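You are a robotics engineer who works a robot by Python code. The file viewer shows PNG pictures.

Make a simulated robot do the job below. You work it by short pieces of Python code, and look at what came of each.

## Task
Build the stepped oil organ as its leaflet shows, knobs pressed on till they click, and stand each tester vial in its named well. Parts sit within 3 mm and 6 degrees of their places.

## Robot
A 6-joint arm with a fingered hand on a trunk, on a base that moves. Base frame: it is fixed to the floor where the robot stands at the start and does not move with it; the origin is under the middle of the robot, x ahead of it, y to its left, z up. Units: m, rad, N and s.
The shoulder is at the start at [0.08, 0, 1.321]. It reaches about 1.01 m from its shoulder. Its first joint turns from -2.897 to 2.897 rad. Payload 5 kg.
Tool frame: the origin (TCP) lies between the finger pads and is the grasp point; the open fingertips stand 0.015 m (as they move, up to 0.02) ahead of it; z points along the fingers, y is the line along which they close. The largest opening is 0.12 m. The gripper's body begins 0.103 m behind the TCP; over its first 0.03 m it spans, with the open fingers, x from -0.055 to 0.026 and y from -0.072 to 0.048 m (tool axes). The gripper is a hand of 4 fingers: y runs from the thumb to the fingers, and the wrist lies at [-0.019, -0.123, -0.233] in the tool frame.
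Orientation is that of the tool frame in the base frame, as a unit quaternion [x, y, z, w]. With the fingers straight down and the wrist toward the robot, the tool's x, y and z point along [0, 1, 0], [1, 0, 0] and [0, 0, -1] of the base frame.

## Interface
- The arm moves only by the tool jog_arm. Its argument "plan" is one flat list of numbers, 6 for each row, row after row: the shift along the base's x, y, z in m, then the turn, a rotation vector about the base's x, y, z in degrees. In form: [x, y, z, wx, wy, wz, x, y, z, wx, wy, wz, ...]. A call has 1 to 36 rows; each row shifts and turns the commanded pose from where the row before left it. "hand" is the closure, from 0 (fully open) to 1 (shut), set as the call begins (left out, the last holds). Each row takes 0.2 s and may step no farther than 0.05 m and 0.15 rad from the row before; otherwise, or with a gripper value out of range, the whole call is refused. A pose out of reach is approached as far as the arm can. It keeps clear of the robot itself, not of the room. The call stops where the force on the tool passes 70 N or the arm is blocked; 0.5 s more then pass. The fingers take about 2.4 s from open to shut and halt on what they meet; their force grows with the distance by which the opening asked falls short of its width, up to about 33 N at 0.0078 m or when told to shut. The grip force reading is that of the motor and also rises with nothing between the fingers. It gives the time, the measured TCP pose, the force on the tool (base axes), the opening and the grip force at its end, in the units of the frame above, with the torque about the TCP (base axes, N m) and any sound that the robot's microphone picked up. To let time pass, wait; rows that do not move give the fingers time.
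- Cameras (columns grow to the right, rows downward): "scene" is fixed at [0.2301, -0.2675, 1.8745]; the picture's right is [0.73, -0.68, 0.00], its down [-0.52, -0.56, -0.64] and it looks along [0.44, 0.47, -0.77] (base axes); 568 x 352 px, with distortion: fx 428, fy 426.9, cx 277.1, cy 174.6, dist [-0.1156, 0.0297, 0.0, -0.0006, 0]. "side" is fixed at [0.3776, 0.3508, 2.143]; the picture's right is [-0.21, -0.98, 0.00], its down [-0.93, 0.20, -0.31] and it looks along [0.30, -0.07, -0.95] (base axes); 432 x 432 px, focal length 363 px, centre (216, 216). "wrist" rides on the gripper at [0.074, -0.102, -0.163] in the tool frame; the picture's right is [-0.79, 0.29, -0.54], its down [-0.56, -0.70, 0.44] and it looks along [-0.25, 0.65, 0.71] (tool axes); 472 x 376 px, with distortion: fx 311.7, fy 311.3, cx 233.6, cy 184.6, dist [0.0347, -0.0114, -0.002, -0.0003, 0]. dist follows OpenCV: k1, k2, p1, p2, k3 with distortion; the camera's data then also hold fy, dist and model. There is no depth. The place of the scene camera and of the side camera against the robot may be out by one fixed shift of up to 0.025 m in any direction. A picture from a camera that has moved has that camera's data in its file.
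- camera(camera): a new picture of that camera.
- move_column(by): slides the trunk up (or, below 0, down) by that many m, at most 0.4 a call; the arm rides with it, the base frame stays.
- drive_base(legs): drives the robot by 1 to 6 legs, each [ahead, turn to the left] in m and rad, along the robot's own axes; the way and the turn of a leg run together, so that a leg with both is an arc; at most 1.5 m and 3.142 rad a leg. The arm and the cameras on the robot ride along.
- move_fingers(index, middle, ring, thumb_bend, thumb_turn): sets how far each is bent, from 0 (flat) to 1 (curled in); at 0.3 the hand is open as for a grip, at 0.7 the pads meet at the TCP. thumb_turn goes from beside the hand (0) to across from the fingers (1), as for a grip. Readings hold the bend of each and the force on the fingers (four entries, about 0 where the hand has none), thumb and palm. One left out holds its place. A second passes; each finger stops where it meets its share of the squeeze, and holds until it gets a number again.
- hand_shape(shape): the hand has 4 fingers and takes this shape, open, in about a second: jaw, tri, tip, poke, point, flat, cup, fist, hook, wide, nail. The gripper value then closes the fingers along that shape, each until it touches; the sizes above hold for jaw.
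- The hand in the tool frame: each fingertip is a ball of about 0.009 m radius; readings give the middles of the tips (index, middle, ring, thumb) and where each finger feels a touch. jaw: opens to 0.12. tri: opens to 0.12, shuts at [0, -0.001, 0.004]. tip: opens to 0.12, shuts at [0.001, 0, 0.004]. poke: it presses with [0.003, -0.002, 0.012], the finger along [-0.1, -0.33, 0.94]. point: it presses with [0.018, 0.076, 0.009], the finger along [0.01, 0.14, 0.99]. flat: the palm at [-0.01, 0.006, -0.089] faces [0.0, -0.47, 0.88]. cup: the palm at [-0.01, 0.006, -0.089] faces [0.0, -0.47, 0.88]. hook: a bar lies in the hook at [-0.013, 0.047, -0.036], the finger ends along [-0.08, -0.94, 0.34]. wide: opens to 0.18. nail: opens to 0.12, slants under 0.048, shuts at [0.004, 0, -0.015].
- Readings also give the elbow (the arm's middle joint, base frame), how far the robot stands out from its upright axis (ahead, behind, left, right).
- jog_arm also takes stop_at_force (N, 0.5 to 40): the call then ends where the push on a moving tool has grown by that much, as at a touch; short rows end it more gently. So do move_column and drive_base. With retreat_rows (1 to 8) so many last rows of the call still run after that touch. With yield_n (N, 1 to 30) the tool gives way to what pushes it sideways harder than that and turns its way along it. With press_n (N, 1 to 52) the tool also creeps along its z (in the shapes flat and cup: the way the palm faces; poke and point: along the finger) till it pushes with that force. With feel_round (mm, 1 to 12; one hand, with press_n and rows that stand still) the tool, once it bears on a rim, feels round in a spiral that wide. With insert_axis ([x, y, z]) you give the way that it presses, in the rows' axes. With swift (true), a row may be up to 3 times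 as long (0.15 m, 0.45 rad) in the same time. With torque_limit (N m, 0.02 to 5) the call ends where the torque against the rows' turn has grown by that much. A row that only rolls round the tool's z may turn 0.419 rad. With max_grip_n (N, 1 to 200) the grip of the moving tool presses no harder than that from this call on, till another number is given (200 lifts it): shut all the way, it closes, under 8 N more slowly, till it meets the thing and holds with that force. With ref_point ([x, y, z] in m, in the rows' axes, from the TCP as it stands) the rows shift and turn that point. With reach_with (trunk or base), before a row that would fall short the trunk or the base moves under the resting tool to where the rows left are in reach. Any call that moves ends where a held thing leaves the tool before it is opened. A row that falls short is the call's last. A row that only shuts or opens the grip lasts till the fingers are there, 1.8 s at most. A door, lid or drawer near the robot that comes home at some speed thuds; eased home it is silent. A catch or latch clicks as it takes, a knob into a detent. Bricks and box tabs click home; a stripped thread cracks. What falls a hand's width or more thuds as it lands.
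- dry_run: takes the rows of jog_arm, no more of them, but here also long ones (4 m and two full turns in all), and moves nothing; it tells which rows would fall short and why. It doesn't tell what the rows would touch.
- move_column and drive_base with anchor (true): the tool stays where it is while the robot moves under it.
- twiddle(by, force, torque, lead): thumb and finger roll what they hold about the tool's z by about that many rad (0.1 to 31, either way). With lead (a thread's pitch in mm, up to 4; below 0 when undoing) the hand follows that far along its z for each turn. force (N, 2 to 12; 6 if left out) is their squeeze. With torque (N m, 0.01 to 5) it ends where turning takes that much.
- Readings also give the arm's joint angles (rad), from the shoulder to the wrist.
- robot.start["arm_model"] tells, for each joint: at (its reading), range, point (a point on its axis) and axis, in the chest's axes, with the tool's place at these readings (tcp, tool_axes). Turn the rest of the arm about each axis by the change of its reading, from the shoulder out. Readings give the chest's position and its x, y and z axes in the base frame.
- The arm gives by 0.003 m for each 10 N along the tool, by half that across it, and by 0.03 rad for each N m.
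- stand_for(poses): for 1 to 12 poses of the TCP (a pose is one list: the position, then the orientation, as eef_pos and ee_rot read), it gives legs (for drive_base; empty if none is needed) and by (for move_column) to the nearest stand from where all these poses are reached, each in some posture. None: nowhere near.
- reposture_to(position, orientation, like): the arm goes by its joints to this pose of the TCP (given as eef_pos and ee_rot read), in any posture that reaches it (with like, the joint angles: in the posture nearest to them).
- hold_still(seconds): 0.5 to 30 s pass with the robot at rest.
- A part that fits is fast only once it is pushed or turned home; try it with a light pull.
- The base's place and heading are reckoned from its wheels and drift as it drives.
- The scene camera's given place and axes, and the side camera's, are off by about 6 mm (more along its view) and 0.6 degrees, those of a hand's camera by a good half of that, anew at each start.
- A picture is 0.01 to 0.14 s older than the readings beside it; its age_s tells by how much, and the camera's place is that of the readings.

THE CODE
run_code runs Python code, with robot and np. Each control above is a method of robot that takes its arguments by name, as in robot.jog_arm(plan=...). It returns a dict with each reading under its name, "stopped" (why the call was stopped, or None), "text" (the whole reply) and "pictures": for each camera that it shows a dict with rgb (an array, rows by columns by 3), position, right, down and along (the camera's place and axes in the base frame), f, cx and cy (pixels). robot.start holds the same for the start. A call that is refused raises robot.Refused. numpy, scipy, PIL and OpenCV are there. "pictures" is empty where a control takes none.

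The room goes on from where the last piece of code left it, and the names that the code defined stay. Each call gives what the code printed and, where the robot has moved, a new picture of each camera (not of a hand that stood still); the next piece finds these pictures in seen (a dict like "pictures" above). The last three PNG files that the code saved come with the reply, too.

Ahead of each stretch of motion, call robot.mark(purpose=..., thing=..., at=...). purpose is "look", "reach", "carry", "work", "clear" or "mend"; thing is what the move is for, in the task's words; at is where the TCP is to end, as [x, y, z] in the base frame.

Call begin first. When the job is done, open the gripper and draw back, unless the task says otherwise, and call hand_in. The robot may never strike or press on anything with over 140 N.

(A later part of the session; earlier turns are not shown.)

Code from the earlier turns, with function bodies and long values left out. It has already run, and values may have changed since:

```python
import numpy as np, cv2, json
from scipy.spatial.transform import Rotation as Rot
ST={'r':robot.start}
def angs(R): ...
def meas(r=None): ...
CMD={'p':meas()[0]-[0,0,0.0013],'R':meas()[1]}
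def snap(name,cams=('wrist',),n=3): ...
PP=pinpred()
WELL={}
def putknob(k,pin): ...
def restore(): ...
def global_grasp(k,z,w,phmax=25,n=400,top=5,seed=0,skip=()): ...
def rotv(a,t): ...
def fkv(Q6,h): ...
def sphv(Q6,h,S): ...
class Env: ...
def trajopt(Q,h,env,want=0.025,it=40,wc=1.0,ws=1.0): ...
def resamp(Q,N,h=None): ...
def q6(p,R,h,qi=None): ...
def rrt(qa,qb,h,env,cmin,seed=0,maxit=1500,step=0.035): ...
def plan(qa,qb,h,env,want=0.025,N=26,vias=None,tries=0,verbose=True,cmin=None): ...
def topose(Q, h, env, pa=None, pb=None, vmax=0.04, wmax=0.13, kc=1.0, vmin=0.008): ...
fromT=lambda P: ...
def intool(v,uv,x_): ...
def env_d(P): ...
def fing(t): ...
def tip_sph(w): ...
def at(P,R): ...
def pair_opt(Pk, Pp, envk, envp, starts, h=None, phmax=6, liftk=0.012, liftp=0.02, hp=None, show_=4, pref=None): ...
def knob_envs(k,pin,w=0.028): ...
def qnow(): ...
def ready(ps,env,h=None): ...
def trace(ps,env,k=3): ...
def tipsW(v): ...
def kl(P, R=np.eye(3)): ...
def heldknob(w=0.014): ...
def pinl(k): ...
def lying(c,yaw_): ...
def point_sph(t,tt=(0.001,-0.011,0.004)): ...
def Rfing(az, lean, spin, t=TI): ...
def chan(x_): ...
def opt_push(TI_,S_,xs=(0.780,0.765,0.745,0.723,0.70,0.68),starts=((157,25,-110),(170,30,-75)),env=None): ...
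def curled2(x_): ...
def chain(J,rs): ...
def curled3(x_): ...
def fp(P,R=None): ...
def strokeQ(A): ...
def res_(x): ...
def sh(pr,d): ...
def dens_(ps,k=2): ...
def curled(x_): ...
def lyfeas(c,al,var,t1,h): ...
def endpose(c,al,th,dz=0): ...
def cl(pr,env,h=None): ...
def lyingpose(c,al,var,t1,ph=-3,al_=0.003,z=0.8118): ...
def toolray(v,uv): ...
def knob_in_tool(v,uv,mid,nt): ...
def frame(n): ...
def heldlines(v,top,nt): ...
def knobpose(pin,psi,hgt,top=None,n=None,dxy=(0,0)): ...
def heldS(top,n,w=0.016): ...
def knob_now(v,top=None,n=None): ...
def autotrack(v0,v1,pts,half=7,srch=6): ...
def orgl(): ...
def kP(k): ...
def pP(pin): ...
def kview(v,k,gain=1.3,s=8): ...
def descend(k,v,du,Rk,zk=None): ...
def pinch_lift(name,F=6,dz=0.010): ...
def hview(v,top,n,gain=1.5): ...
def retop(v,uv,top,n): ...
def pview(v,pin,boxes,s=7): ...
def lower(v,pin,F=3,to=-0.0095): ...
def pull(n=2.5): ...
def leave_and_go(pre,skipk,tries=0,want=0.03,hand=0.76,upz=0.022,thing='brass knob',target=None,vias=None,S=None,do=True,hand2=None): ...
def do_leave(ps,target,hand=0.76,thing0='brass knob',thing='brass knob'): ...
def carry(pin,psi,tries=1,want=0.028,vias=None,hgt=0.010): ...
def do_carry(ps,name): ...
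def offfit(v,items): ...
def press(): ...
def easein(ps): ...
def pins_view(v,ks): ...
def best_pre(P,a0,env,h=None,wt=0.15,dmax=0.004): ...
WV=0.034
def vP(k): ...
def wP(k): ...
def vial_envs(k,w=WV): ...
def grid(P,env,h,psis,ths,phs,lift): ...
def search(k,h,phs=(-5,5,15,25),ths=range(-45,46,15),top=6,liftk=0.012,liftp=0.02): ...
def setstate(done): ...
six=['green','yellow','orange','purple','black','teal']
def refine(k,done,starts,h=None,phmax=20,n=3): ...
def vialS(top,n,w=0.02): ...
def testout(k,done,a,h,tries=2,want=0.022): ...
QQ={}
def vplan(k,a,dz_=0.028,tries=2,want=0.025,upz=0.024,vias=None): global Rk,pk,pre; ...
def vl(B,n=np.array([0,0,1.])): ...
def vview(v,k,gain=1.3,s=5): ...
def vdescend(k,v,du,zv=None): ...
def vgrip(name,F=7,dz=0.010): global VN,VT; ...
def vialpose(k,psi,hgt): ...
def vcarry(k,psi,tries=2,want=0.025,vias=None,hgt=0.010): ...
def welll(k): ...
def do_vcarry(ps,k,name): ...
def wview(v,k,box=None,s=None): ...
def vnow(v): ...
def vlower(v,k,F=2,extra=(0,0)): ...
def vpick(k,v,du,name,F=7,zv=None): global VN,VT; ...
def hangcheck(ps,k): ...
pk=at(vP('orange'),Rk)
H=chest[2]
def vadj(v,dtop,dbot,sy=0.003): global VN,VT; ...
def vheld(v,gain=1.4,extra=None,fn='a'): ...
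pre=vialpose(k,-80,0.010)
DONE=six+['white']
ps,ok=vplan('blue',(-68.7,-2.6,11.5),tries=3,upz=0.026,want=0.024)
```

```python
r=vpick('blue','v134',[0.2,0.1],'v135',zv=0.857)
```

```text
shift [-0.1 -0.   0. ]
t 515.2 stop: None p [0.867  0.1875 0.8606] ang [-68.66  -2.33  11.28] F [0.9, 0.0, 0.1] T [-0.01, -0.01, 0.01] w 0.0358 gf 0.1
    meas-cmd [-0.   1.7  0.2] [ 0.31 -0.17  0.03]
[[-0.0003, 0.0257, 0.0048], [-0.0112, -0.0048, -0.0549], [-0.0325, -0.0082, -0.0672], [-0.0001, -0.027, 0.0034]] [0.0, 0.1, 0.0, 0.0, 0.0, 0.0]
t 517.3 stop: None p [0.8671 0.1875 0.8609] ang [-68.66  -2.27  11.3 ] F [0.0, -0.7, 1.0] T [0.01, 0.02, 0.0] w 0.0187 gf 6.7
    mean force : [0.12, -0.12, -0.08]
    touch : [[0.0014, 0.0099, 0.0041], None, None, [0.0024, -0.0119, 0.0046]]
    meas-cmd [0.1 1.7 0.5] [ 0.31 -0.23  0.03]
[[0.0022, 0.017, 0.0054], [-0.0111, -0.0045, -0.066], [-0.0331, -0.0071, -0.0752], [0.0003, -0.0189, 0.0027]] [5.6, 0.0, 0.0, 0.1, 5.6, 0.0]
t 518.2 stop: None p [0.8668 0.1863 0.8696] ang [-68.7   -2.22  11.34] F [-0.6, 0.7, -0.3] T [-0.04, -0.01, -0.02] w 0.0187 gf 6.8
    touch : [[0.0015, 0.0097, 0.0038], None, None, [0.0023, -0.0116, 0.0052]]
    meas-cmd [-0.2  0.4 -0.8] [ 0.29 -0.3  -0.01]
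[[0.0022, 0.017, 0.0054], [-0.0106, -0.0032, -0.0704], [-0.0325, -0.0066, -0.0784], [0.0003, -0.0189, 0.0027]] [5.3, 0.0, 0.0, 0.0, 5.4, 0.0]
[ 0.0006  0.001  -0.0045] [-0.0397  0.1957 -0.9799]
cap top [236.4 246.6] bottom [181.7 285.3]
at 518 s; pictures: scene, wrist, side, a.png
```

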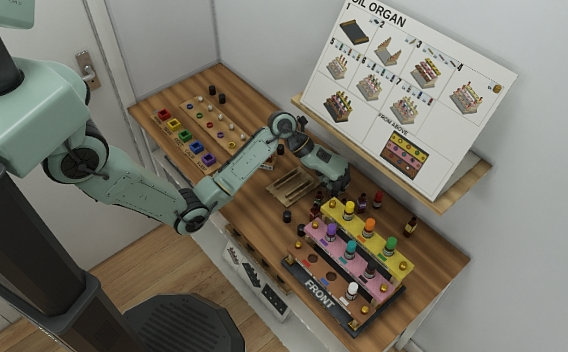

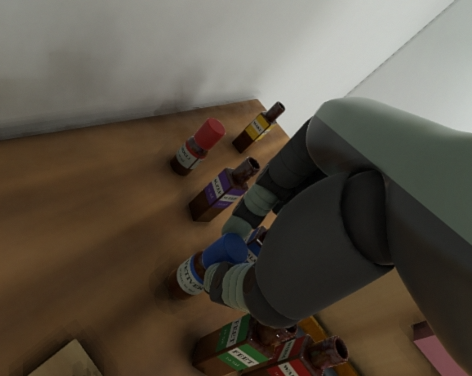

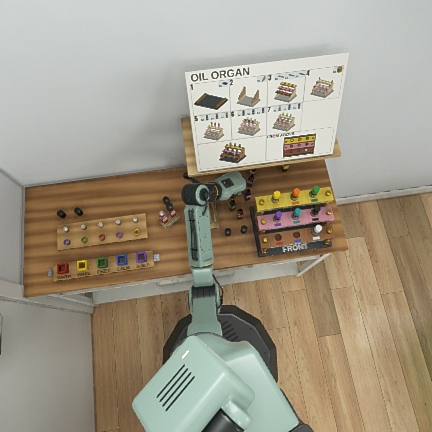

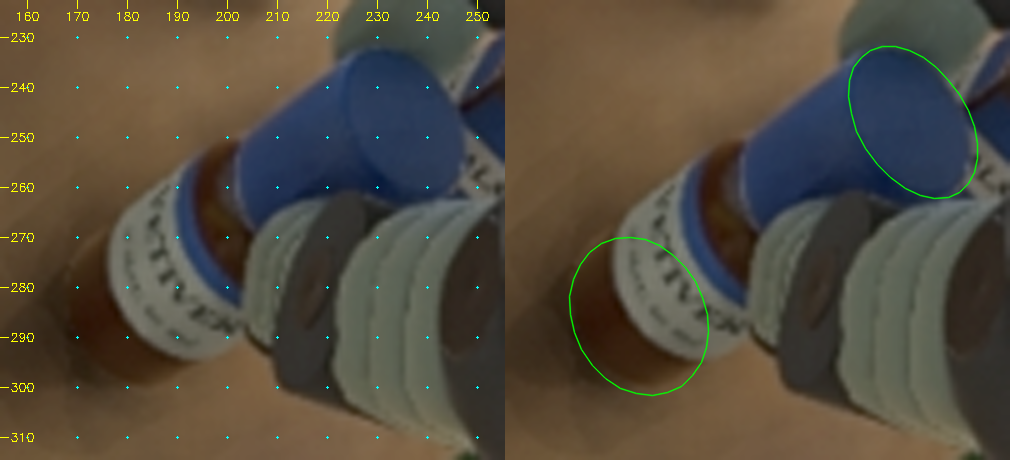

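```python
vadj('v135',[-1.0,0.2],[-0.3,-1.8]); CMD['p'],CMD['R']=meas()
ps,ok=vcarry('blue',-90.2,tries=3,want=0.024); print(ok); hangcheck(ps,'blue')
```

```text
moved [-0.3 -0.5  1.3 -0.6 -0.3] res [ 0.1 -0.  -0.   0. ] VT [ 0.0011  0.0007 -0.0043] VN [-0.042  0.171 -0.984]
place [np.float64(17.8), np.float64(21.1), np.float64(29.5)]
   init 2 cost 133.5642 min -22.5
   init 55 cost 0.5835 min 2.5
   init 55 cost 0.5590 min 2.5
   init 60 cost 0.5573 min 2.5
   [(2.5, 'table', 0, 40), (12.0, 'brown', 99, 40), (14.2, 'pink', 99, 40), (14.6, 'sqG', 0, 7), (16.0, 'leaflet', 0, 53)]
rows 27 ik 0.0000 dry True [(2.5, 'table', 0, 40), (4.0, 'brown', 107, 40), (14.1, 'pink', 106, 40), (14.6, 'sqG', 0, 7)]
   0 [0.867 0.186 0.873] [-68.69  -1.66  12.05] 6
   3 [0.866 0.188 0.9  ] [-68.47   2.14  16.91] 23
   6 [0.842 0.187 0.955] [-68.16   7.92  25.65] 26
   9 [0.803 0.174 1.009] [-70.23  11.32  30.63] 25
   12 [0.765 0.149 1.054] [-74.12  11.51  32.07] 22
   15 [0.718 0.113 1.065] [-79.97   6.06  30.34] 25
   18 [0.672 0.072 1.049] [-85.88  -1.15  26.19] 23
   21 [0.639 0.024 0.987] [-89.88  -5.8   15.41] 29
   24 [0.646 0.005 0.956] [-90.2   -2.41   9.87] 12
   26 [0.646 0.005 0.948] [-90.2   -2.41   9.87] 4
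max tilt 26.3
True
hanging [(6, 1), (13, 2), (22, 3), (22, 5), (19, 7), (21, 9), (22, 11), (23, 13), (22, 14), (19, 16), (14, 16), (15, 17), (17, 16), (24, 14), (27, 12), (30, 9), (28, 7), (24, 4), (24, 1), (31, -1), (39, -3), (27, -4), (21, -2), (17, -1), (12, 0), (7, 0), (4, 0)]
at 518 s; pictures: scene, wrist, side
```

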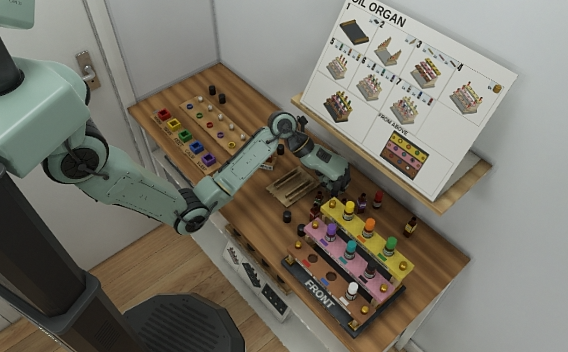

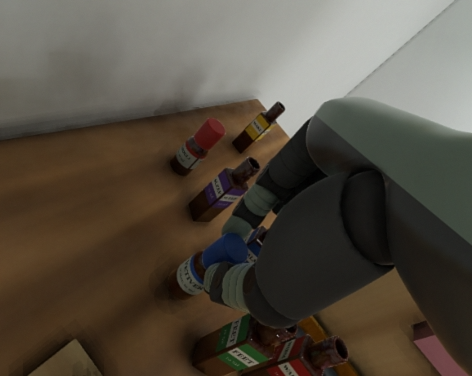

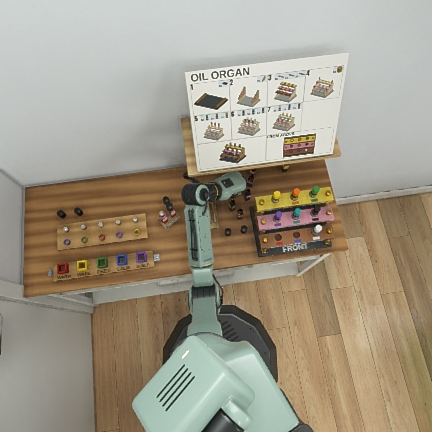

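```python
do_vcarry(ps,'blue','v136')
```

```text
t 523.9 stop: None p [0.6464 0.0062 0.9487] ang [-90.38  -2.64  10.09] F [-0.1, 0.0, -0.8] T [0.01, 0.03, 0.0] w 0.0187 gf 6.3
    touch : [[0.001, 0.0103, 0.0044], None, None, [0.0016, -0.0125, 0.0039]]
    meas-cmd [0.2 1.3 1. ] [-0.22  0.23 -0.17]
[[0.0022, 0.017, 0.0054], [-0.0106, -0.0032, -0.0704], [-0.0325, -0.0066, -0.0784], [0.0003, -0.0189, 0.0027]] [5.2, 0.0, 0.1, 0.0, 5.1, 0.1]
cap top [235.5 246.8] bottom [181.4 283.6]
well px [174.3 287.4]
at 524 s; pictures: scene, wrist, side, a.png, b.png
```

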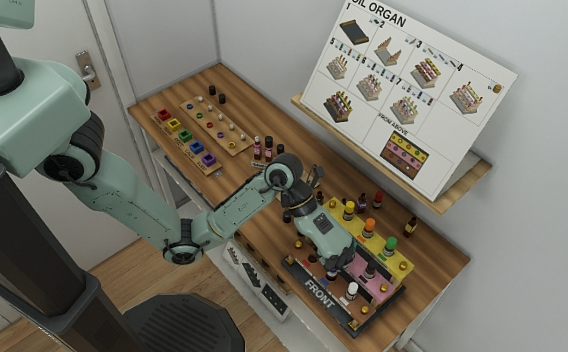

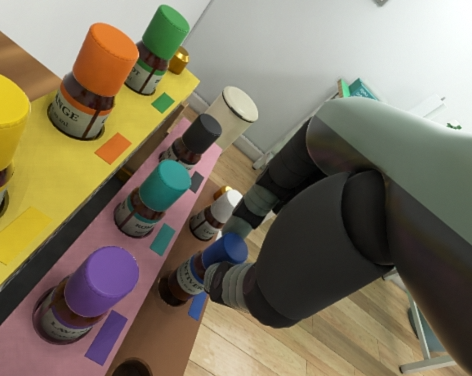

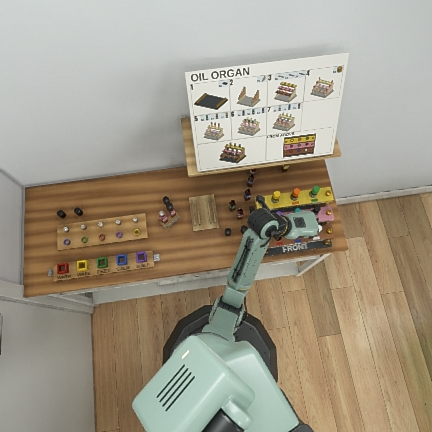

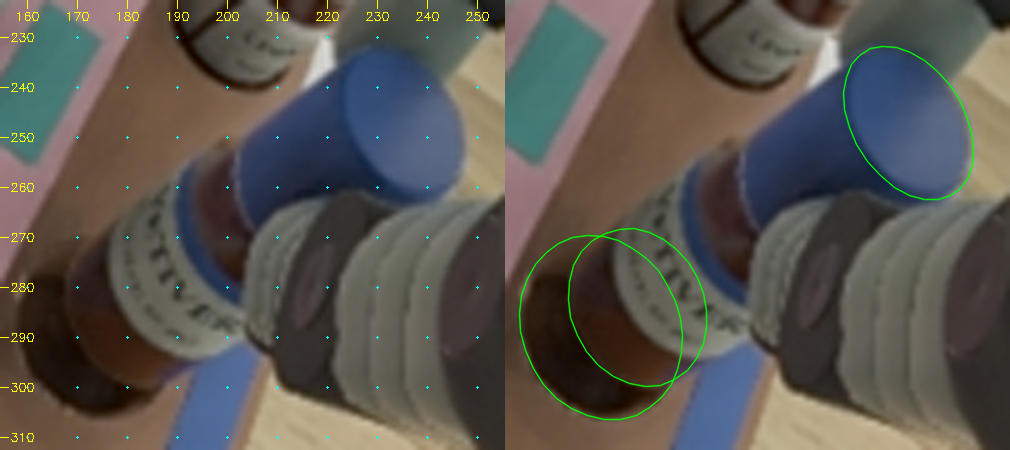

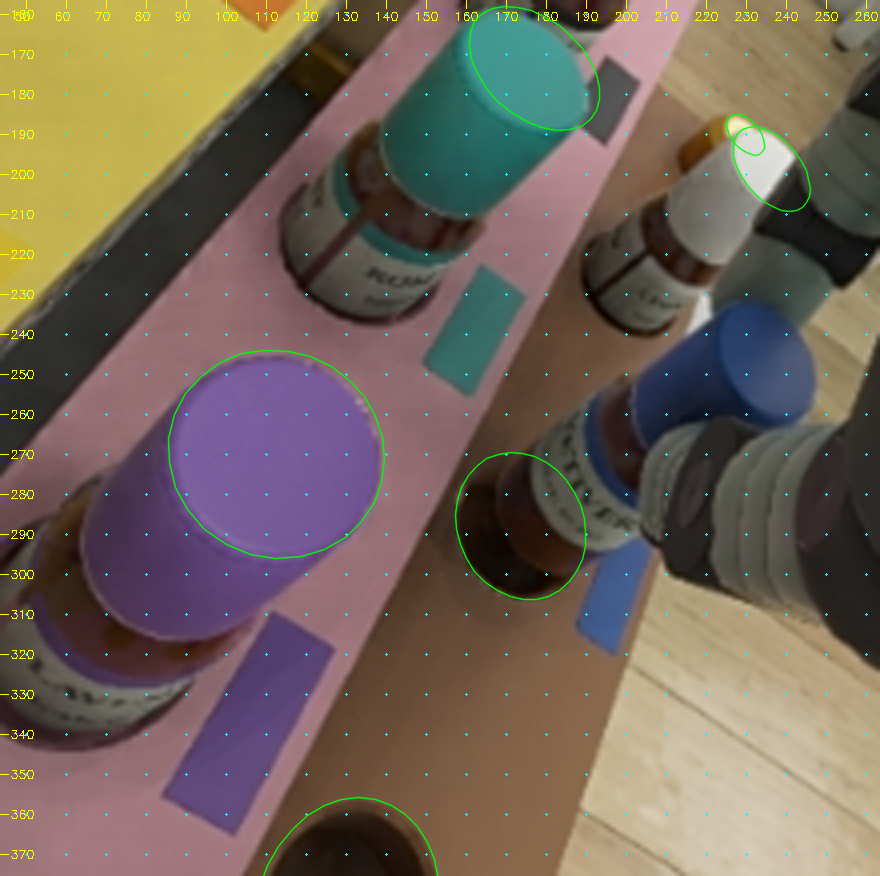

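```python
import inspect
v='v136'
offfit(v,[(WELL['blue'],[0.3,-0.7]),(WELL['red'],[0.0,0.5])])
vadj(v,[0.0,0.0],[0.2,0.2],sy=0.0015)
r,hg=vlower(v,'blue')
```

```text
v136 off [-0.3 -0.4 -0.9  0.3 -0.1 -0.2] res [-0.1  0.5  0.1 -0.3]
moved [ 0.   0.  -0.1  0.2 -0. ] res [ 0.  0. -0. -0.] VT [ 0.0011  0.0007 -0.0043] VN [-0.039  0.172 -0.984]
offset [-0.6  0.7 10. ] tilt [0.4 0.2]
t 526.5 stop: stopped in row 9: the force on the tool changed by as much as was asked; the commanded pose now lies on the row's line, as far along as the tool got p [0.6477 0.0045 0.9253] ang [-90.32  -2.64  10.26] F [-0.1, 1.2, 0.4] T [-0.02, 0.01, -0.03] w 0.0187 gf 7.4
    touch : [[-0.0004, 0.0105, 0.0047], None, None, [0.0008, -0.0106, 0.0043]]
    meas-cmd [0. 0. 0.] [0. 0. 0.]
[[0.0022, 0.017, 0.0054], [-0.0106, -0.0032, -0.0704], [-0.0334, -0.0043, -0.0786], [-0.0015, -0.0188, 0.0034]] [5.4, 0.0, 0.0, 0.0, 5.4, 0.0] hgt -13.4
at 526 s; pictures: scene, wrist, side
```

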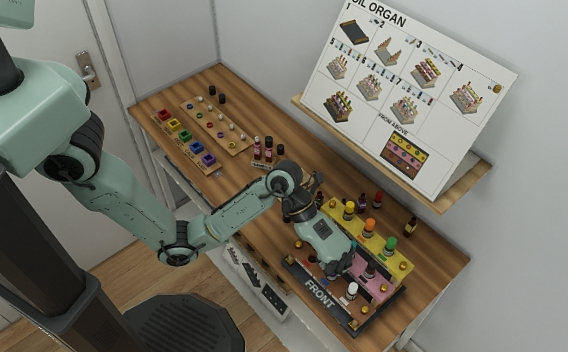

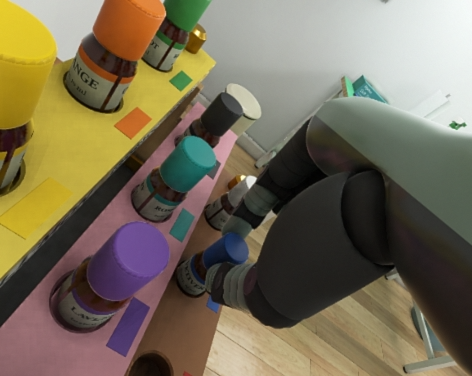

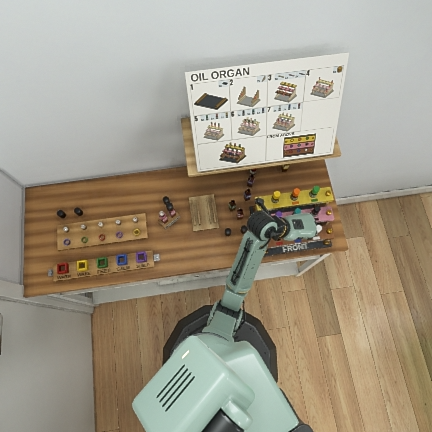

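```python
DONE=six+['white','blue']; setstate(DONE)
ps,ok=vplan('red',(-82,26.2,4.1),tries=3,upz=0.026); print(ok)
```

```text
[np.float64(11.0), np.float64(12.2), np.float64(3.3), np.float64(-4.3)] to vial -4.3
[-81.7  35.2   0.1   2.6  -0.8] [(21.4, 'sqPn', 0, 8), (21.4, 'leaflet', 0, 48), (30.0, 'sqP', 0, 7), (33.4, 'yelsh', 0, 34), (38.4, 'k6', 0, 35)]
   init 2 cost 122.3058 min -20.1
   init 55 cost 0.2752 min 7.0
   init 57 cost 0.2752 min 7.0
   init 46 cost 0.2755 min 7.0
   [(7.0, 'blue', 0, 6), (12.5, 'red', 99, 6), (21.4, 'sqPn', 98, 19), (21.4, 'leaflet', 99, 48), (22.6, 'purple', 13, 6)]
rows 27 ik 0.0000 dry True [(2.3, 'blue', 1, 6), (6.3, 'blueb', 0, 6), (12.5, 'red', 107, 6), (16.5, 'pink', 0, 0)]
   0 [0.648 0.004 0.925] [-90.32  -2.64  10.26] 2
   3 [0.648 0.004 0.946] [-90.32  -2.64  10.26] 4
   6 [0.657 0.014 0.972] [-88.94  -1.01  13.08] 27
   9 [0.688 0.04  1.017] [-84.01   3.94  20.91] 24
   12 [0.749 0.084 1.037] [-74.63  11.97  29.15] 24
   15 [0.806 0.119 1.015] [-66.98  18.4   32.74] 30
   18 [0.86  0.128 0.972] [-62.51  23.17  31.64] 25
   21 [0.918 0.111 0.93 ] [-64.86  29.68  23.  ] 26
   24 [0.948 0.091 0.901] [-75.69  34.45   7.61] 22
   26 [0.954 0.083 0.889] [-81.71  35.17   0.07] 13
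False
at 526 s; pictures: scene, wrist, side
```

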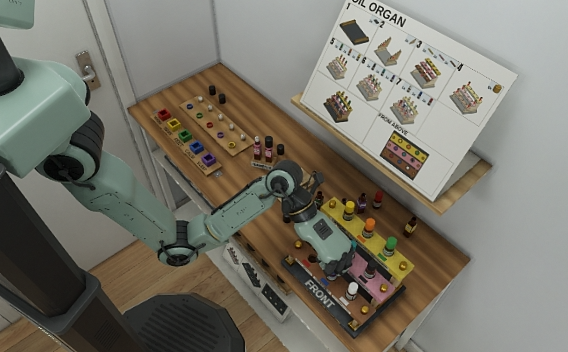

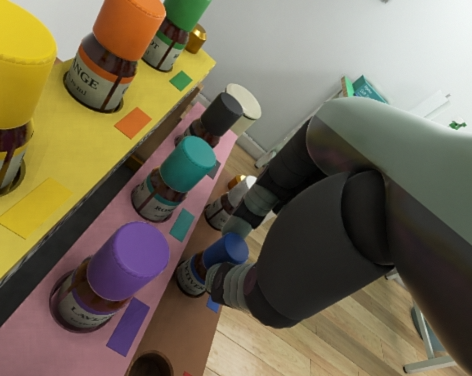

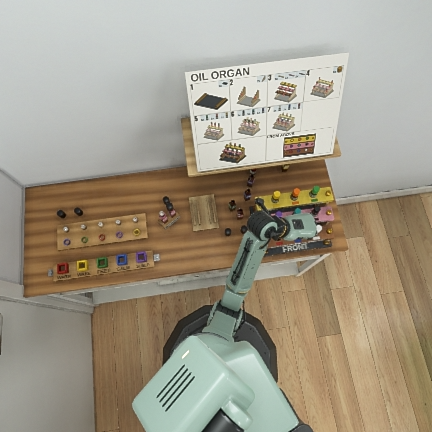

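```python
from scipy.spatial.transform import Slerp
ek=Env(tip_sph(WV),skip=('red','redb')); eA=Env(tip_sph(WV))
sl=Slerp([0,1],Rot.from_matrix([pre[1],pk[1]]))
for s in np.linspace(0,1,9):
    P=(pre[0]*(1-s)+pk[0]*s,sl(s).as_matrix()); print(round(s,2),round(cl(P,ek),1),round(cl(P,eA),1))
```

```text
0.0 21.4 12.5
0.12 19.8 9.6
0.25 18.4 6.9
0.38 16.9 4.6
0.5 15.0 3.0
0.62 13.4 2.2
0.75 12.2 2.2
0.88 11.4 2.3
1.0 11.0 2.4
at 526 s; pictures: none, as the robot has not moved
```

```python
r=do_leave(ps,pk[0],hand=0.715,thing0='blue tester vial',thing='red tester vial')
snap('v137',('wrist',),4); vview('v137','red')
```

```text
t 528.6 stop: None p [0.6476 0.0046 0.9447] ang [-90.29  -2.48  10.1 ] F [-0.4, -0.6, 1.2] T [0.01, -0.01, 0.0] w 0.0334 gf 0.0
    meas-cmd [-0.1  0.2 -1.4] [ 0.17 -0.15  0.03]
t 533.6 stop: None p [0.9536 0.084  0.8875] ang [-81.72  35.58  -0.27] F [0.0, 0.0, -0.4] T [0.03, -0.01, 0.02] w 0.0335 gf 0.1
    meas-cmd [ 0.1  0.7 -1.2] [ 0.34 -0.36  0.2 ]
cap top [232.  269.9] bottom [233.6 308.2]
at 534 s; pictures: scene, wrist, side, a.png
```

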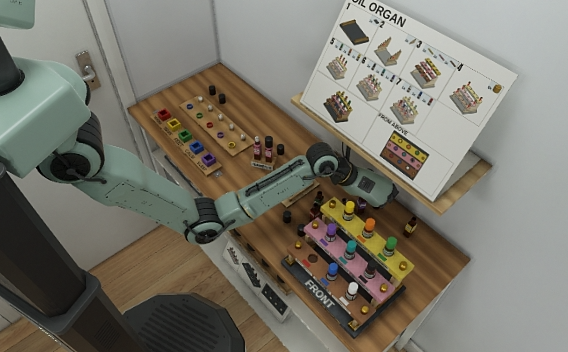

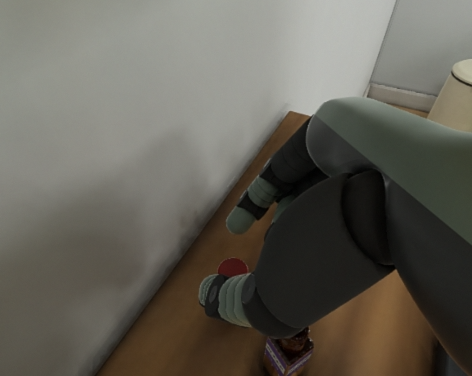

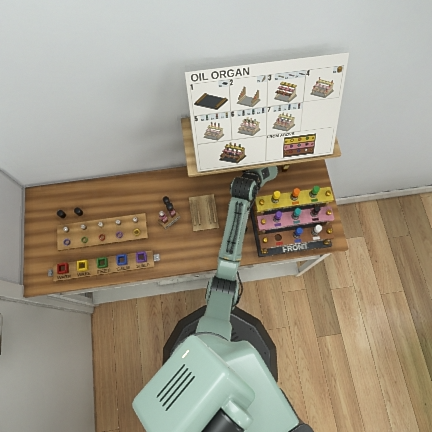

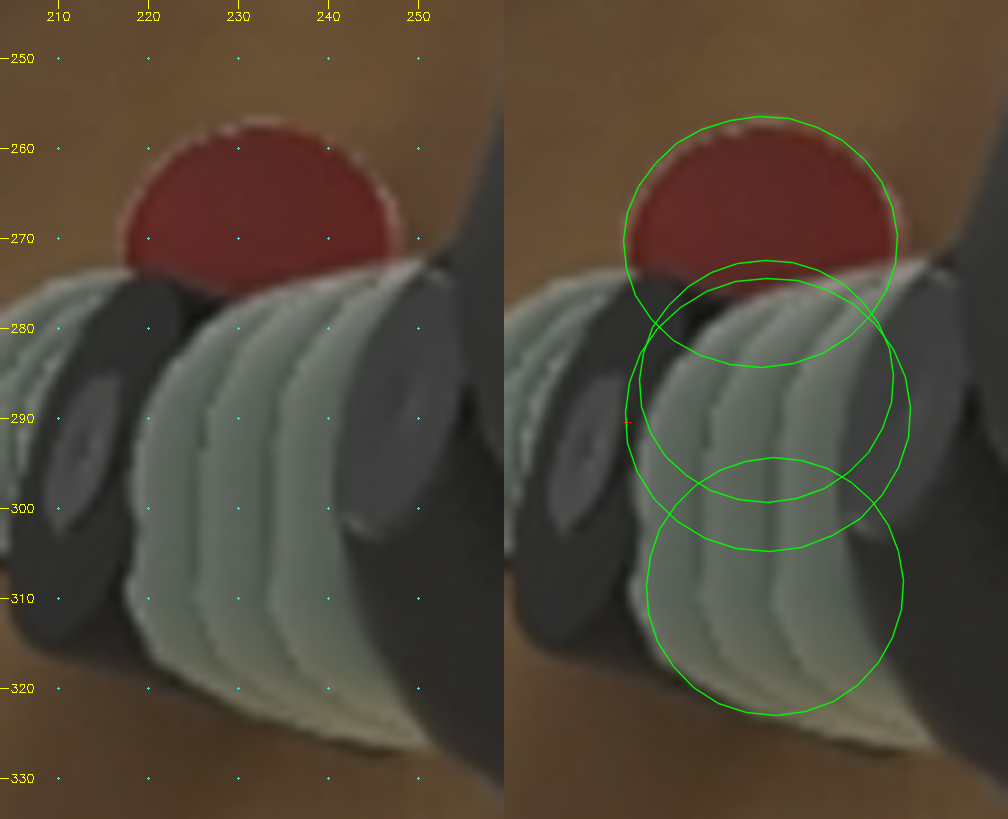

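```python
r=vpick('red','v137',[0.7,0.3],'v138')
```

```text
shift [-0.5 -0.  -0.1]
t 534.8 stop: None p [0.9495 0.0837 0.862 ] ang [-81.99  26.4    3.85] F [-0.3, -0.1, -0.1] T [0.02, -0.03, 0.01] w 0.0335 gf 0.0
    meas-cmd [-1.2  0.  -0.4] [ 0.25 -0.17  0.12]
[[0.0015, 0.0258, 0.0051], [-0.0121, -0.0039, -0.0555], [-0.0334, -0.01, -0.0654], [0.0, -0.0273, 0.0025]] [0.0, 0.0, 0.0, 0.1, 0.0, 0.0]
t 536.7 stop: None p [0.9494 0.0836 0.862 ] ang [-82.    26.4    3.85] F [0.2, 0.1, -0.7] T [0.0, 0.03, -0.01] w 0.0166 gf 7.4
    mean force : [0.06, 0.05, -0.01]
    touch : [[0.0016, 0.0084, 0.0053], None, None, [-0.0009, -0.0131, 0.0041]]
    meas-cmd [-1.3 -0.1 -0.4] [ 0.25 -0.17  0.11]
[[0.0019, 0.0151, 0.0042], [-0.0111, -0.0031, -0.067], [-0.0329, -0.0074, -0.0744], [-0.0002, -0.0207, 0.0028]] [5.7, 0.0, 0.0, 0.1, 5.8, 0.1]
t 537.7 stop: None p [0.9497 0.0834 0.8723] ang [-81.93  26.4    3.96] F [1.0, -0.3, -0.5] T [0.0, 0.0, -0.01] w 0.0166 gf 6.6
    touch : [[0.0025, 0.0076, 0.0048], None, None, [-0.0006, -0.0132, 0.0041]]
    meas-cmd [-1.1 -0.3 -0.1] [ 0.15 -0.18  0.13]
[[0.0019, 0.0151, 0.0042], [-0.0111, -0.0032, -0.0693], [-0.0329, -0.0063, -0.0787], [-0.0002, -0.0207, 0.0028]] [5.7, 0.0, 0.0, 0.0, 5.8, 0.0]
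[ 0.0053 -0.0017 -0.0014] [ 0.4446  0.0602 -0.8937]
cap top [226.7 247.9] bottom [215.  294.1]
at 538 s; pictures: scene, wrist, side, a.png
```

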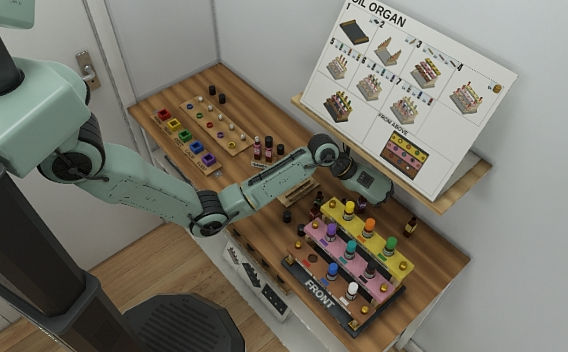

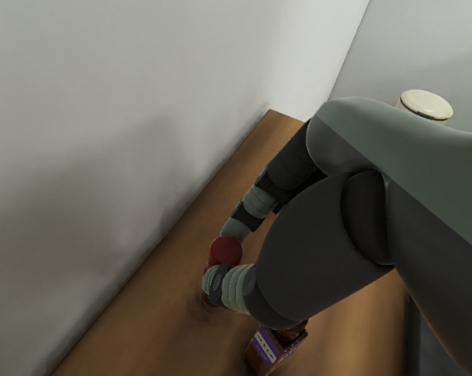

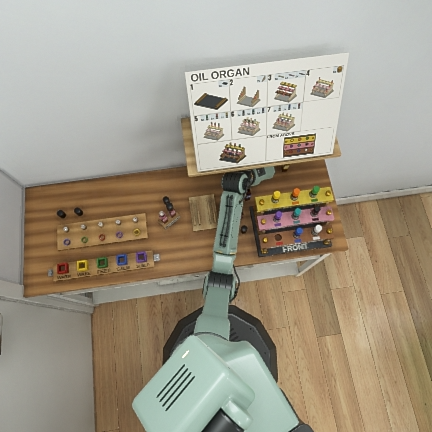

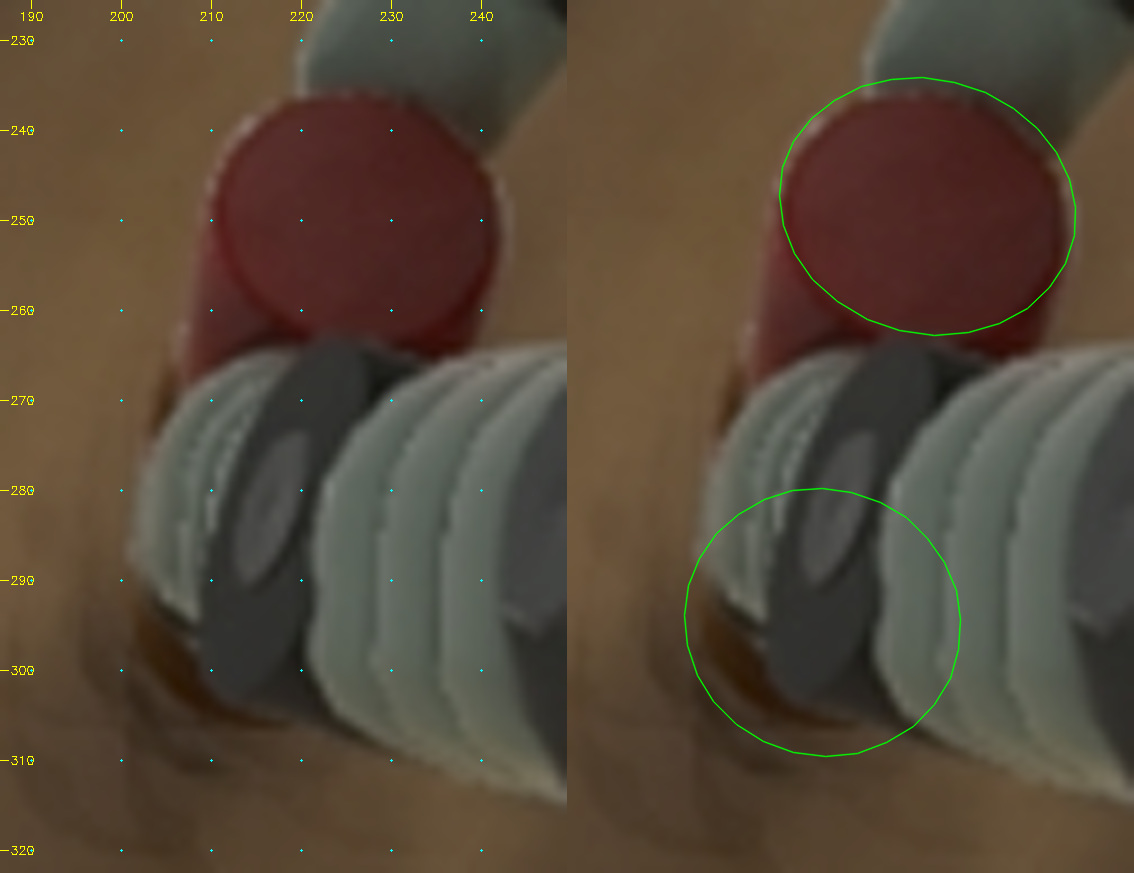

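```python
vadj('v138',[-0.6,1.4],[1.0,-2.7]); CMD['p'],CMD['R']=meas()
ps,ok=vcarry('red',-95.4,tries=3,want=0.024); print(ok); hangcheck(ps,'red')
```

```text
moved [-1.1 -0.   2.3  0.  -0. ] res [ 0.  -0.1 -0.   0.1] VT [ 0.0054 -0.0028 -0.0014] VN [ 0.446  0.009 -0.895]
place [np.float64(12.7), np.float64(17.8), np.float64(26.0)]
   init 2 cost 305.7089 min -20.9
   init 52 cost 0.5891 min 4.4
   init 77 cost 0.5522 min 4.4
   init 60 cost 0.6212 min 4.4
   [(4.4, 'table', 0, 40), (11.6, 'sqPn', 1, 9), (12.0, 'brown', 99, 40), (12.7, 'leaflet', 0, 53), (14.0, 'pink', 99, 40)]
rows 49 ik 0.0000 dry True [(4.0, 'brown', 195, 40), (4.4, 'table', 0, 40), (11.7, 'sqPn', 2, 9), (12.7, 'leaflet', 0, 53)]
   0 [0.949 0.081 0.874] [-81.48  26.26   4.91] 6
   3 [0.943 0.064 0.884] [-78.73  25.07  10.63] 13
   6 [0.935 0.046 0.897] [-75.58  22.46  17.37] 20
   9 [0.923 0.027 0.912] [-72.88  17.83  23.76] 22
   12 [0.908 0.002 0.932] [-70.3   10.25  30.72] 19
   15 [ 0.899 -0.034  0.957] [-67.34   1.52  37.1 ] 21
   18 [ 0.889 -0.086  0.973] [-65.03  -4.64  38.97] 19
   21 [ 0.866 -0.136  0.972] [-65.45  -5.45  36.06] 21
   24 [ 0.831 -0.176  0.978] [-67.58  -3.48  32.61] 21
   27 [ 0.787 -0.193  0.993] [-71.01   3.09  32.77] 22
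   30 [ 0.74  -0.154  1.027] [-75.78  15.24  33.42] 30
   33 [ 0.705 -0.096  1.051] [-79.21  23.84  31.31] 29
   36 [ 0.675 -0.039  1.055] [-82.71  27.88  25.92] 22
   39 [0.65  0.016 1.034] [-87.28  28.33  16.72] 27
   42 [0.64  0.053 0.996] [-91.74  26.89   7.55] 22
   45 [0.645 0.068 0.962] [-94.91  26.46   1.5 ] 16
   48 [0.647 0.07  0.948] [-95.4   26.51   0.59] 4
max tilt 48.5
True
hanging [(6, 0), (8, 0), (12, -1), (13, -1), (14, -2), (17, -2), (20, -3), (21, -4), (21, -6), (22, -7), (16, -9), (11, -12), (10, -15), (8, -18), (13, -21), (21, -25), (21, -28), (20, -31), (19, -32), (20, -33), (19, -33), (21, -33), (21, -33), (19, -32), (21, -31), (21, -29), (22, -26), (22, -23), (23, -18), (25, -13), (30, -8), (25, -4), (22, -2), (30, 1), (27, 3), (23, 4), (24, 4), (31, 4), (29, 4), (29, 3), (26, 2), (20, 1), (22, 1), (22, 0), (18, 0), (16, 0), (12, 0), (7, 0), (4, 0)]
at 538 s; pictures: scene, wrist, side
```

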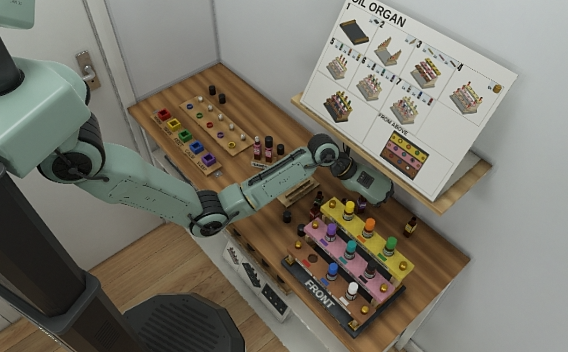

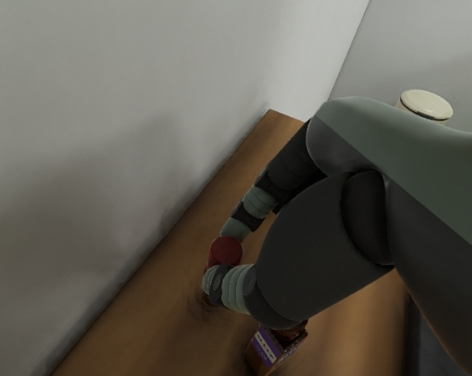

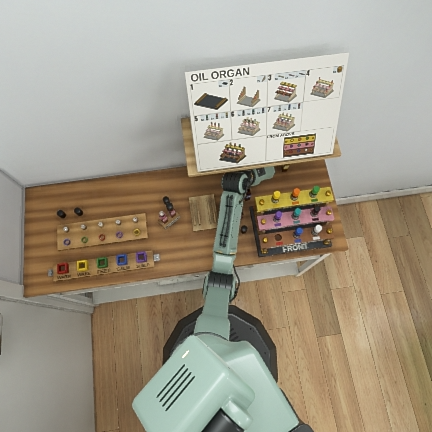

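```python
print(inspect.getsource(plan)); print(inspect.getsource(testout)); print(type(QQ['red']), np.shape(QQ['red']) if not isinstance(QQ['red'],(tuple,dict)) else len(QQ['red']))
psR=ps; QR=ST['Q']
```

```text
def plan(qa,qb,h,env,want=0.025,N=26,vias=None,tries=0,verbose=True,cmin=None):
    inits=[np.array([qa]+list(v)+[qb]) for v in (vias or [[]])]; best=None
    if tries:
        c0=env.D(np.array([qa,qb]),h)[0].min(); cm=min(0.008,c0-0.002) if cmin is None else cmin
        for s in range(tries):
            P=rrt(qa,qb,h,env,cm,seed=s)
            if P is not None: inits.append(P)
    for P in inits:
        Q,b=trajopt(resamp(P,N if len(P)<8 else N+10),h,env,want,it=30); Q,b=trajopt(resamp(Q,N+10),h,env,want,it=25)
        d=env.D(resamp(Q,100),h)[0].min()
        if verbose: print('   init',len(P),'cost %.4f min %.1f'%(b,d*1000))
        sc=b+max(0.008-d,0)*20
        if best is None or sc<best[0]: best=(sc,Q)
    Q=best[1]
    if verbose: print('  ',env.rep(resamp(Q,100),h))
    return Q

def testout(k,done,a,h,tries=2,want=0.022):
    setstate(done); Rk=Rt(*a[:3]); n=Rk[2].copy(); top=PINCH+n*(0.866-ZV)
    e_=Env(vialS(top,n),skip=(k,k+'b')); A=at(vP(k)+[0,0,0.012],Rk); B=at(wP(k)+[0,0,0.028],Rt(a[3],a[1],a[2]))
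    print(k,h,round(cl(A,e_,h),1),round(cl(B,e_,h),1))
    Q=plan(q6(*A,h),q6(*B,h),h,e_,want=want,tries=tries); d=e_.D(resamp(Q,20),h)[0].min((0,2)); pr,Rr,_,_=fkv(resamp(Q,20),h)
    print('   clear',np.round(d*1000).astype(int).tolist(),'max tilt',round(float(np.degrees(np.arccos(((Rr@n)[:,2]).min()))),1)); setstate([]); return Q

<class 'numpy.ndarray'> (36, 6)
at 538 s; pictures: none, as the robot has not moved
```

```python
pr,Rr,_,_=fkv(resamp(QQ['red'],12),H)
for p_,R_ in zip(pr,Rr): print(np.round(p_,3),np.round(angs(R_),1))
ps,ok=vcarry('red',-95.4,tries=0,want=0.022,vias=[list(QQ['red'][2:-2])]); print(ok); hangcheck(ps,'red')
```

```text
[0.953 0.086 0.899] [-81.8  26.1   4.3]
[0.951 0.084 0.924] [-76.9  30.7  14. ]
[0.94  0.087 0.951] [-71.5  33.4  23.8]
[0.92  0.092 0.98 ] [-66.7  34.5  33.1]
[0.89  0.096 1.012] [-63.5  35.   41. ]
[0.849 0.092 1.049] [-63.4  36.3  46.3]
[0.802 0.077 1.089] [-66.4  35.6  48.4]
[0.755 0.063 1.104] [-71.9  33.5  45.3]
[0.712 0.058 1.088] [-78.8  30.4  37.1]
[0.675 0.057 1.054] [-85.5  26.5  26.8]
[0.649 0.062 1.014] [-90.6  24.   15.9]
[0.65  0.073 0.98 ] [-94.6  26.1   4.3]
place [np.float64(12.7), np.float64(17.8), np.float64(26.0)]
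   init 34 cost 0.3385 min 4.4
   [(4.4, 'table', 0, 40), (12.0, 'brown', 99, 40), (12.7, 'leaflet', 0, 53), (12.8, 'sqPn', 0, 9), (14.0, 'pink', 99, 40)]
rows 30 ik 0.0000 dry True [(4.0, 'brown', 119, 40), (4.4, 'table', 0, 40), (12.7, 'leaflet', 0, 53), (12.8, 'sqPn', 0, 9)]
   0 [0.95  0.083 0.876] [-81.34  27.14   5.18] 8
   3 [0.949 0.085 0.904] [-76.    31.84  14.89] 25
   6 [0.912 0.096 0.963] [-64.59  35.08  34.7 ] 23
   9 [0.867 0.098 1.004] [-61.92  36.17  43.06] 21
   12 [0.825 0.087 1.044] [-63.42  36.67  46.26] 20
   15 [0.773 0.068 1.077] [-68.19  35.46  45.4 ] 21
   18 [0.721 0.057 1.071] [-76.02  32.6   37.29] 24
   21 [0.675 0.055 1.035] [-84.23  28.2   25.18] 21
   24 [0.644 0.062 0.985] [-91.37  24.95  10.73] 22
   27 [0.647 0.07  0.956] [-95.4   26.51   0.59] 12
   29 [0.647 0.07  0.948] [-95.4   26.51   0.59] 4
max tilt 40.1
True
hanging [(8, 1), (14, 2), (20, 4), (25, 6), (28, 9), (26, 12), (23, 14), (21, 16), (21, 17), (21, 18), (20, 20), (21, 20), (20, 21), (20, 21), (11, 20), (13, 19), (19, 17), (25, 15), (32, 12), (32, 9), (24, 7), (23, 4), (27, 2), (24, 0), (21, -1), (19, -1), (16, -1), (12, 0), (7, 0), (4, 0)]
at 538 s; pictures: scene, wrist, side
```

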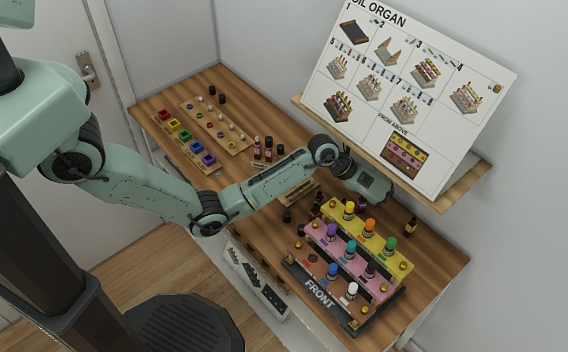

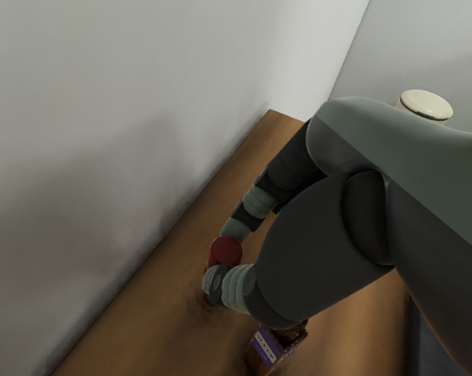

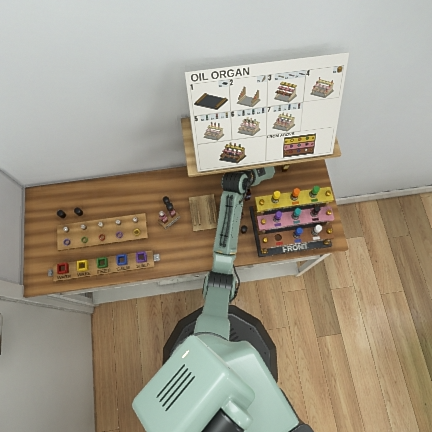

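```python
do_vcarry(ps,'red','v139')
```

```text
t 544.0 stop: None p [0.6484 0.0717 0.9486] ang [-95.32  26.35   0.42] F [-0.1, -0.3, -0.4] T [0.0, 0.02, 0.01] w 0.0162 gf 7.4
    touch : [[0.0019, 0.008, 0.005], None, None, [0.0015, -0.0125, 0.0036]]
    meas-cmd [1.4 1.2 0.1] [0.16 0.15 0.16]
[[0.0019, 0.0151, 0.0042], [-0.0111, -0.0032, -0.0693], [-0.0331, -0.0048, -0.078], [0.0009, -0.02, 0.0025]] [6.0, 0.0, 0.1, 0.0, 6.0, 0.1]
cap top [226.1 249.2] bottom [216.  291.5]
well px [216.7 295.3]
at 544 s; pictures: scene, wrist, side, a.png, b.png
```

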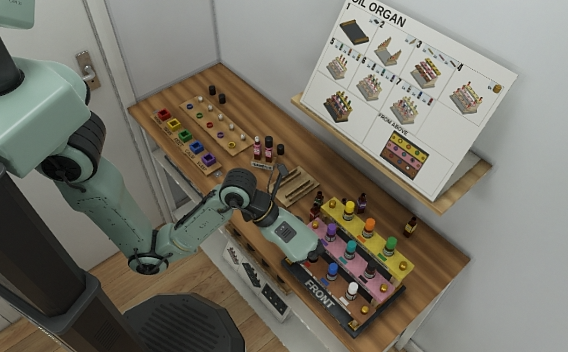

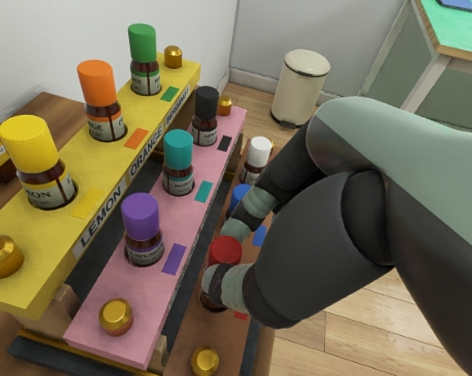

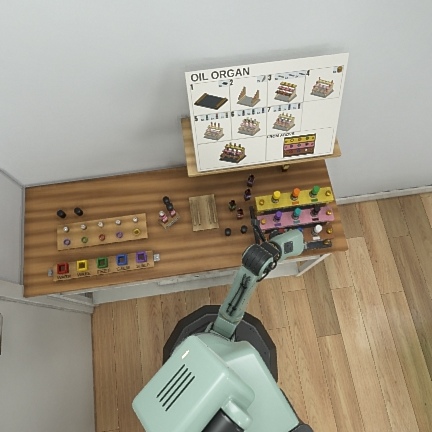

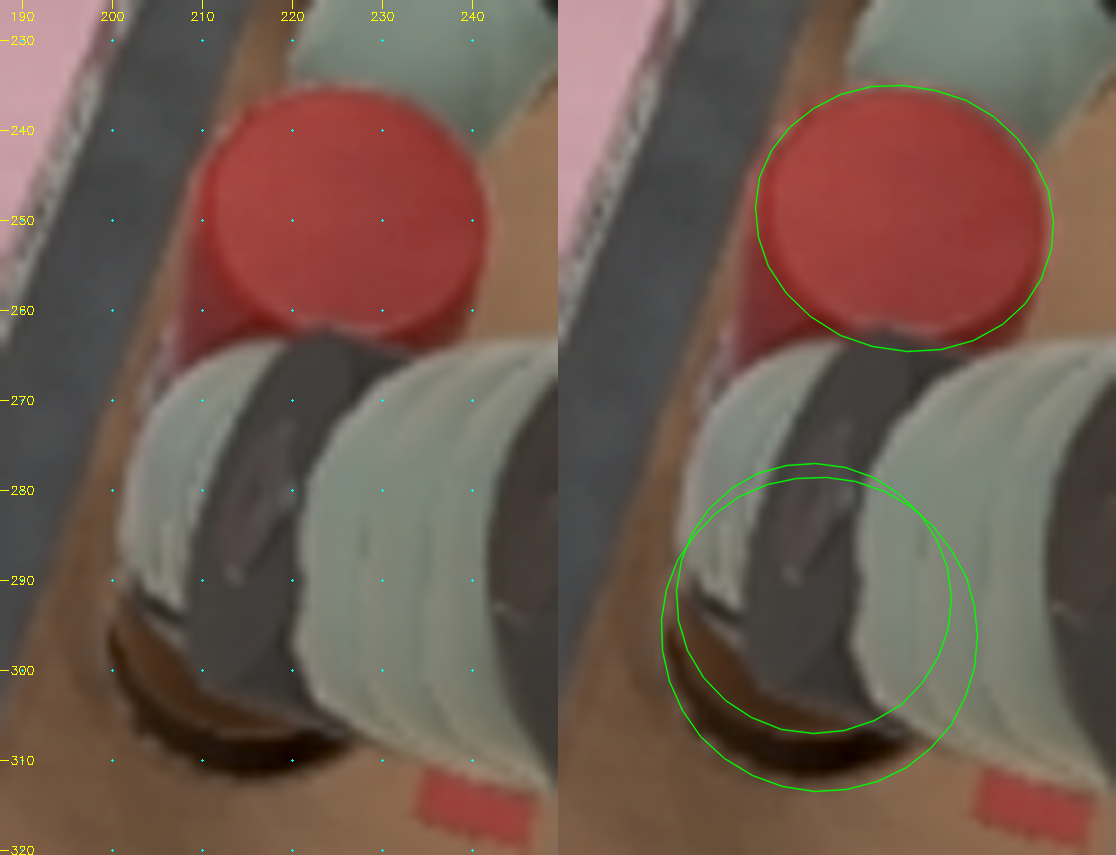

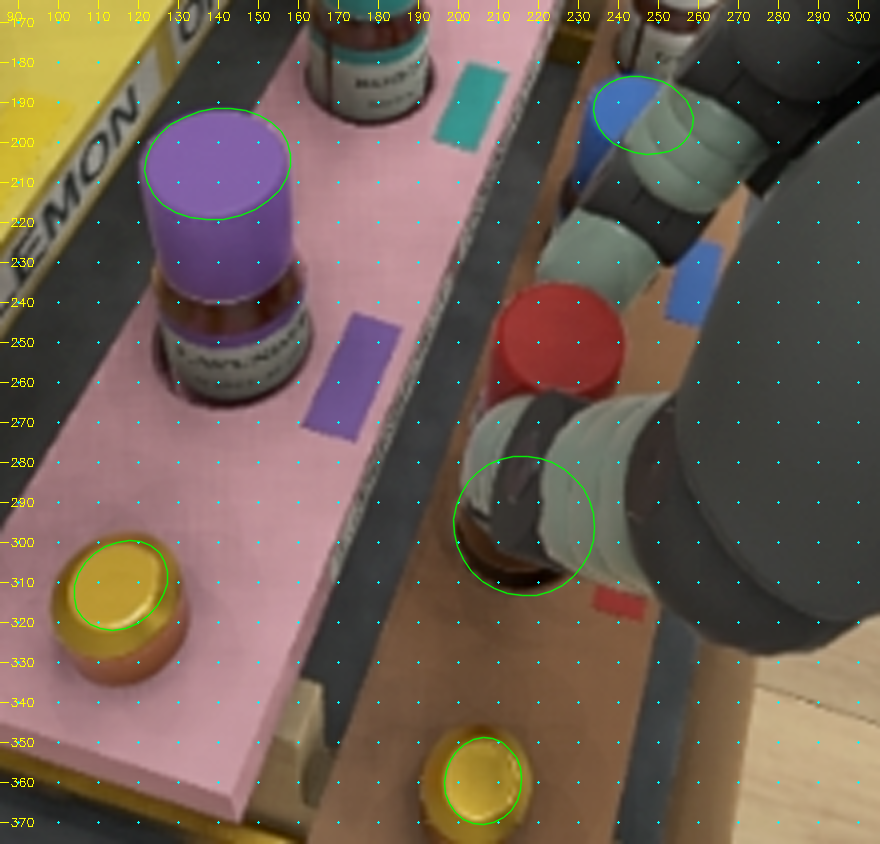

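```python
v='v139'
offfit(v,[(WELL['red'],[-0.4,-1.0]),(WELL['red']+[0,0,1e-4],[-0.4,-1.0])])
vadj(v,[-0.4,-0.3],[-0.2,-0.1],sy=0.0015)
r,hg=vlower(v,'red')
```

```text
v139 off [-0.4  0.5 -0.2  0.5  0.4 -0.2] res [0. 0. 0. 0.]
moved [ 0.1 -0.3  0.  -0.2  0. ] res [ 0.  0. -0. -0.] VT [ 0.0056 -0.0027 -0.0013] VN [ 0.448  0.01  -0.894]
offset [1.  1.9 9.9] tilt [ 0.2 -0.3]
t 546.3 stop: stopped in row 9: the force on the tool changed by as much as was asked; the commanded pose now lies on the row's line, as far along as the tool got p [0.6476 0.0689 0.9271] ang [-95.27  26.39   0.55] F [-0.5, -0.5, 0.7] T [0.01, -0.02, -0.01] w 0.0162 gf 6.9
    touch : [[0.002, 0.0072, 0.004], None, None, [0.0013, -0.0126, 0.0044]]
    meas-cmd [0. 0. 0.] [0. 0. 0.]
[[0.0019, 0.0151, 0.0042], [-0.0111, -0.0032, -0.0693], [-0.0331, -0.0048, -0.078], [0.0009, -0.02, 0.0025]] [6.0, 0.0, 0.0, 0.0, 5.8, 0.1] hgt -11.6
at 546 s; pictures: scene, wrist, side
```

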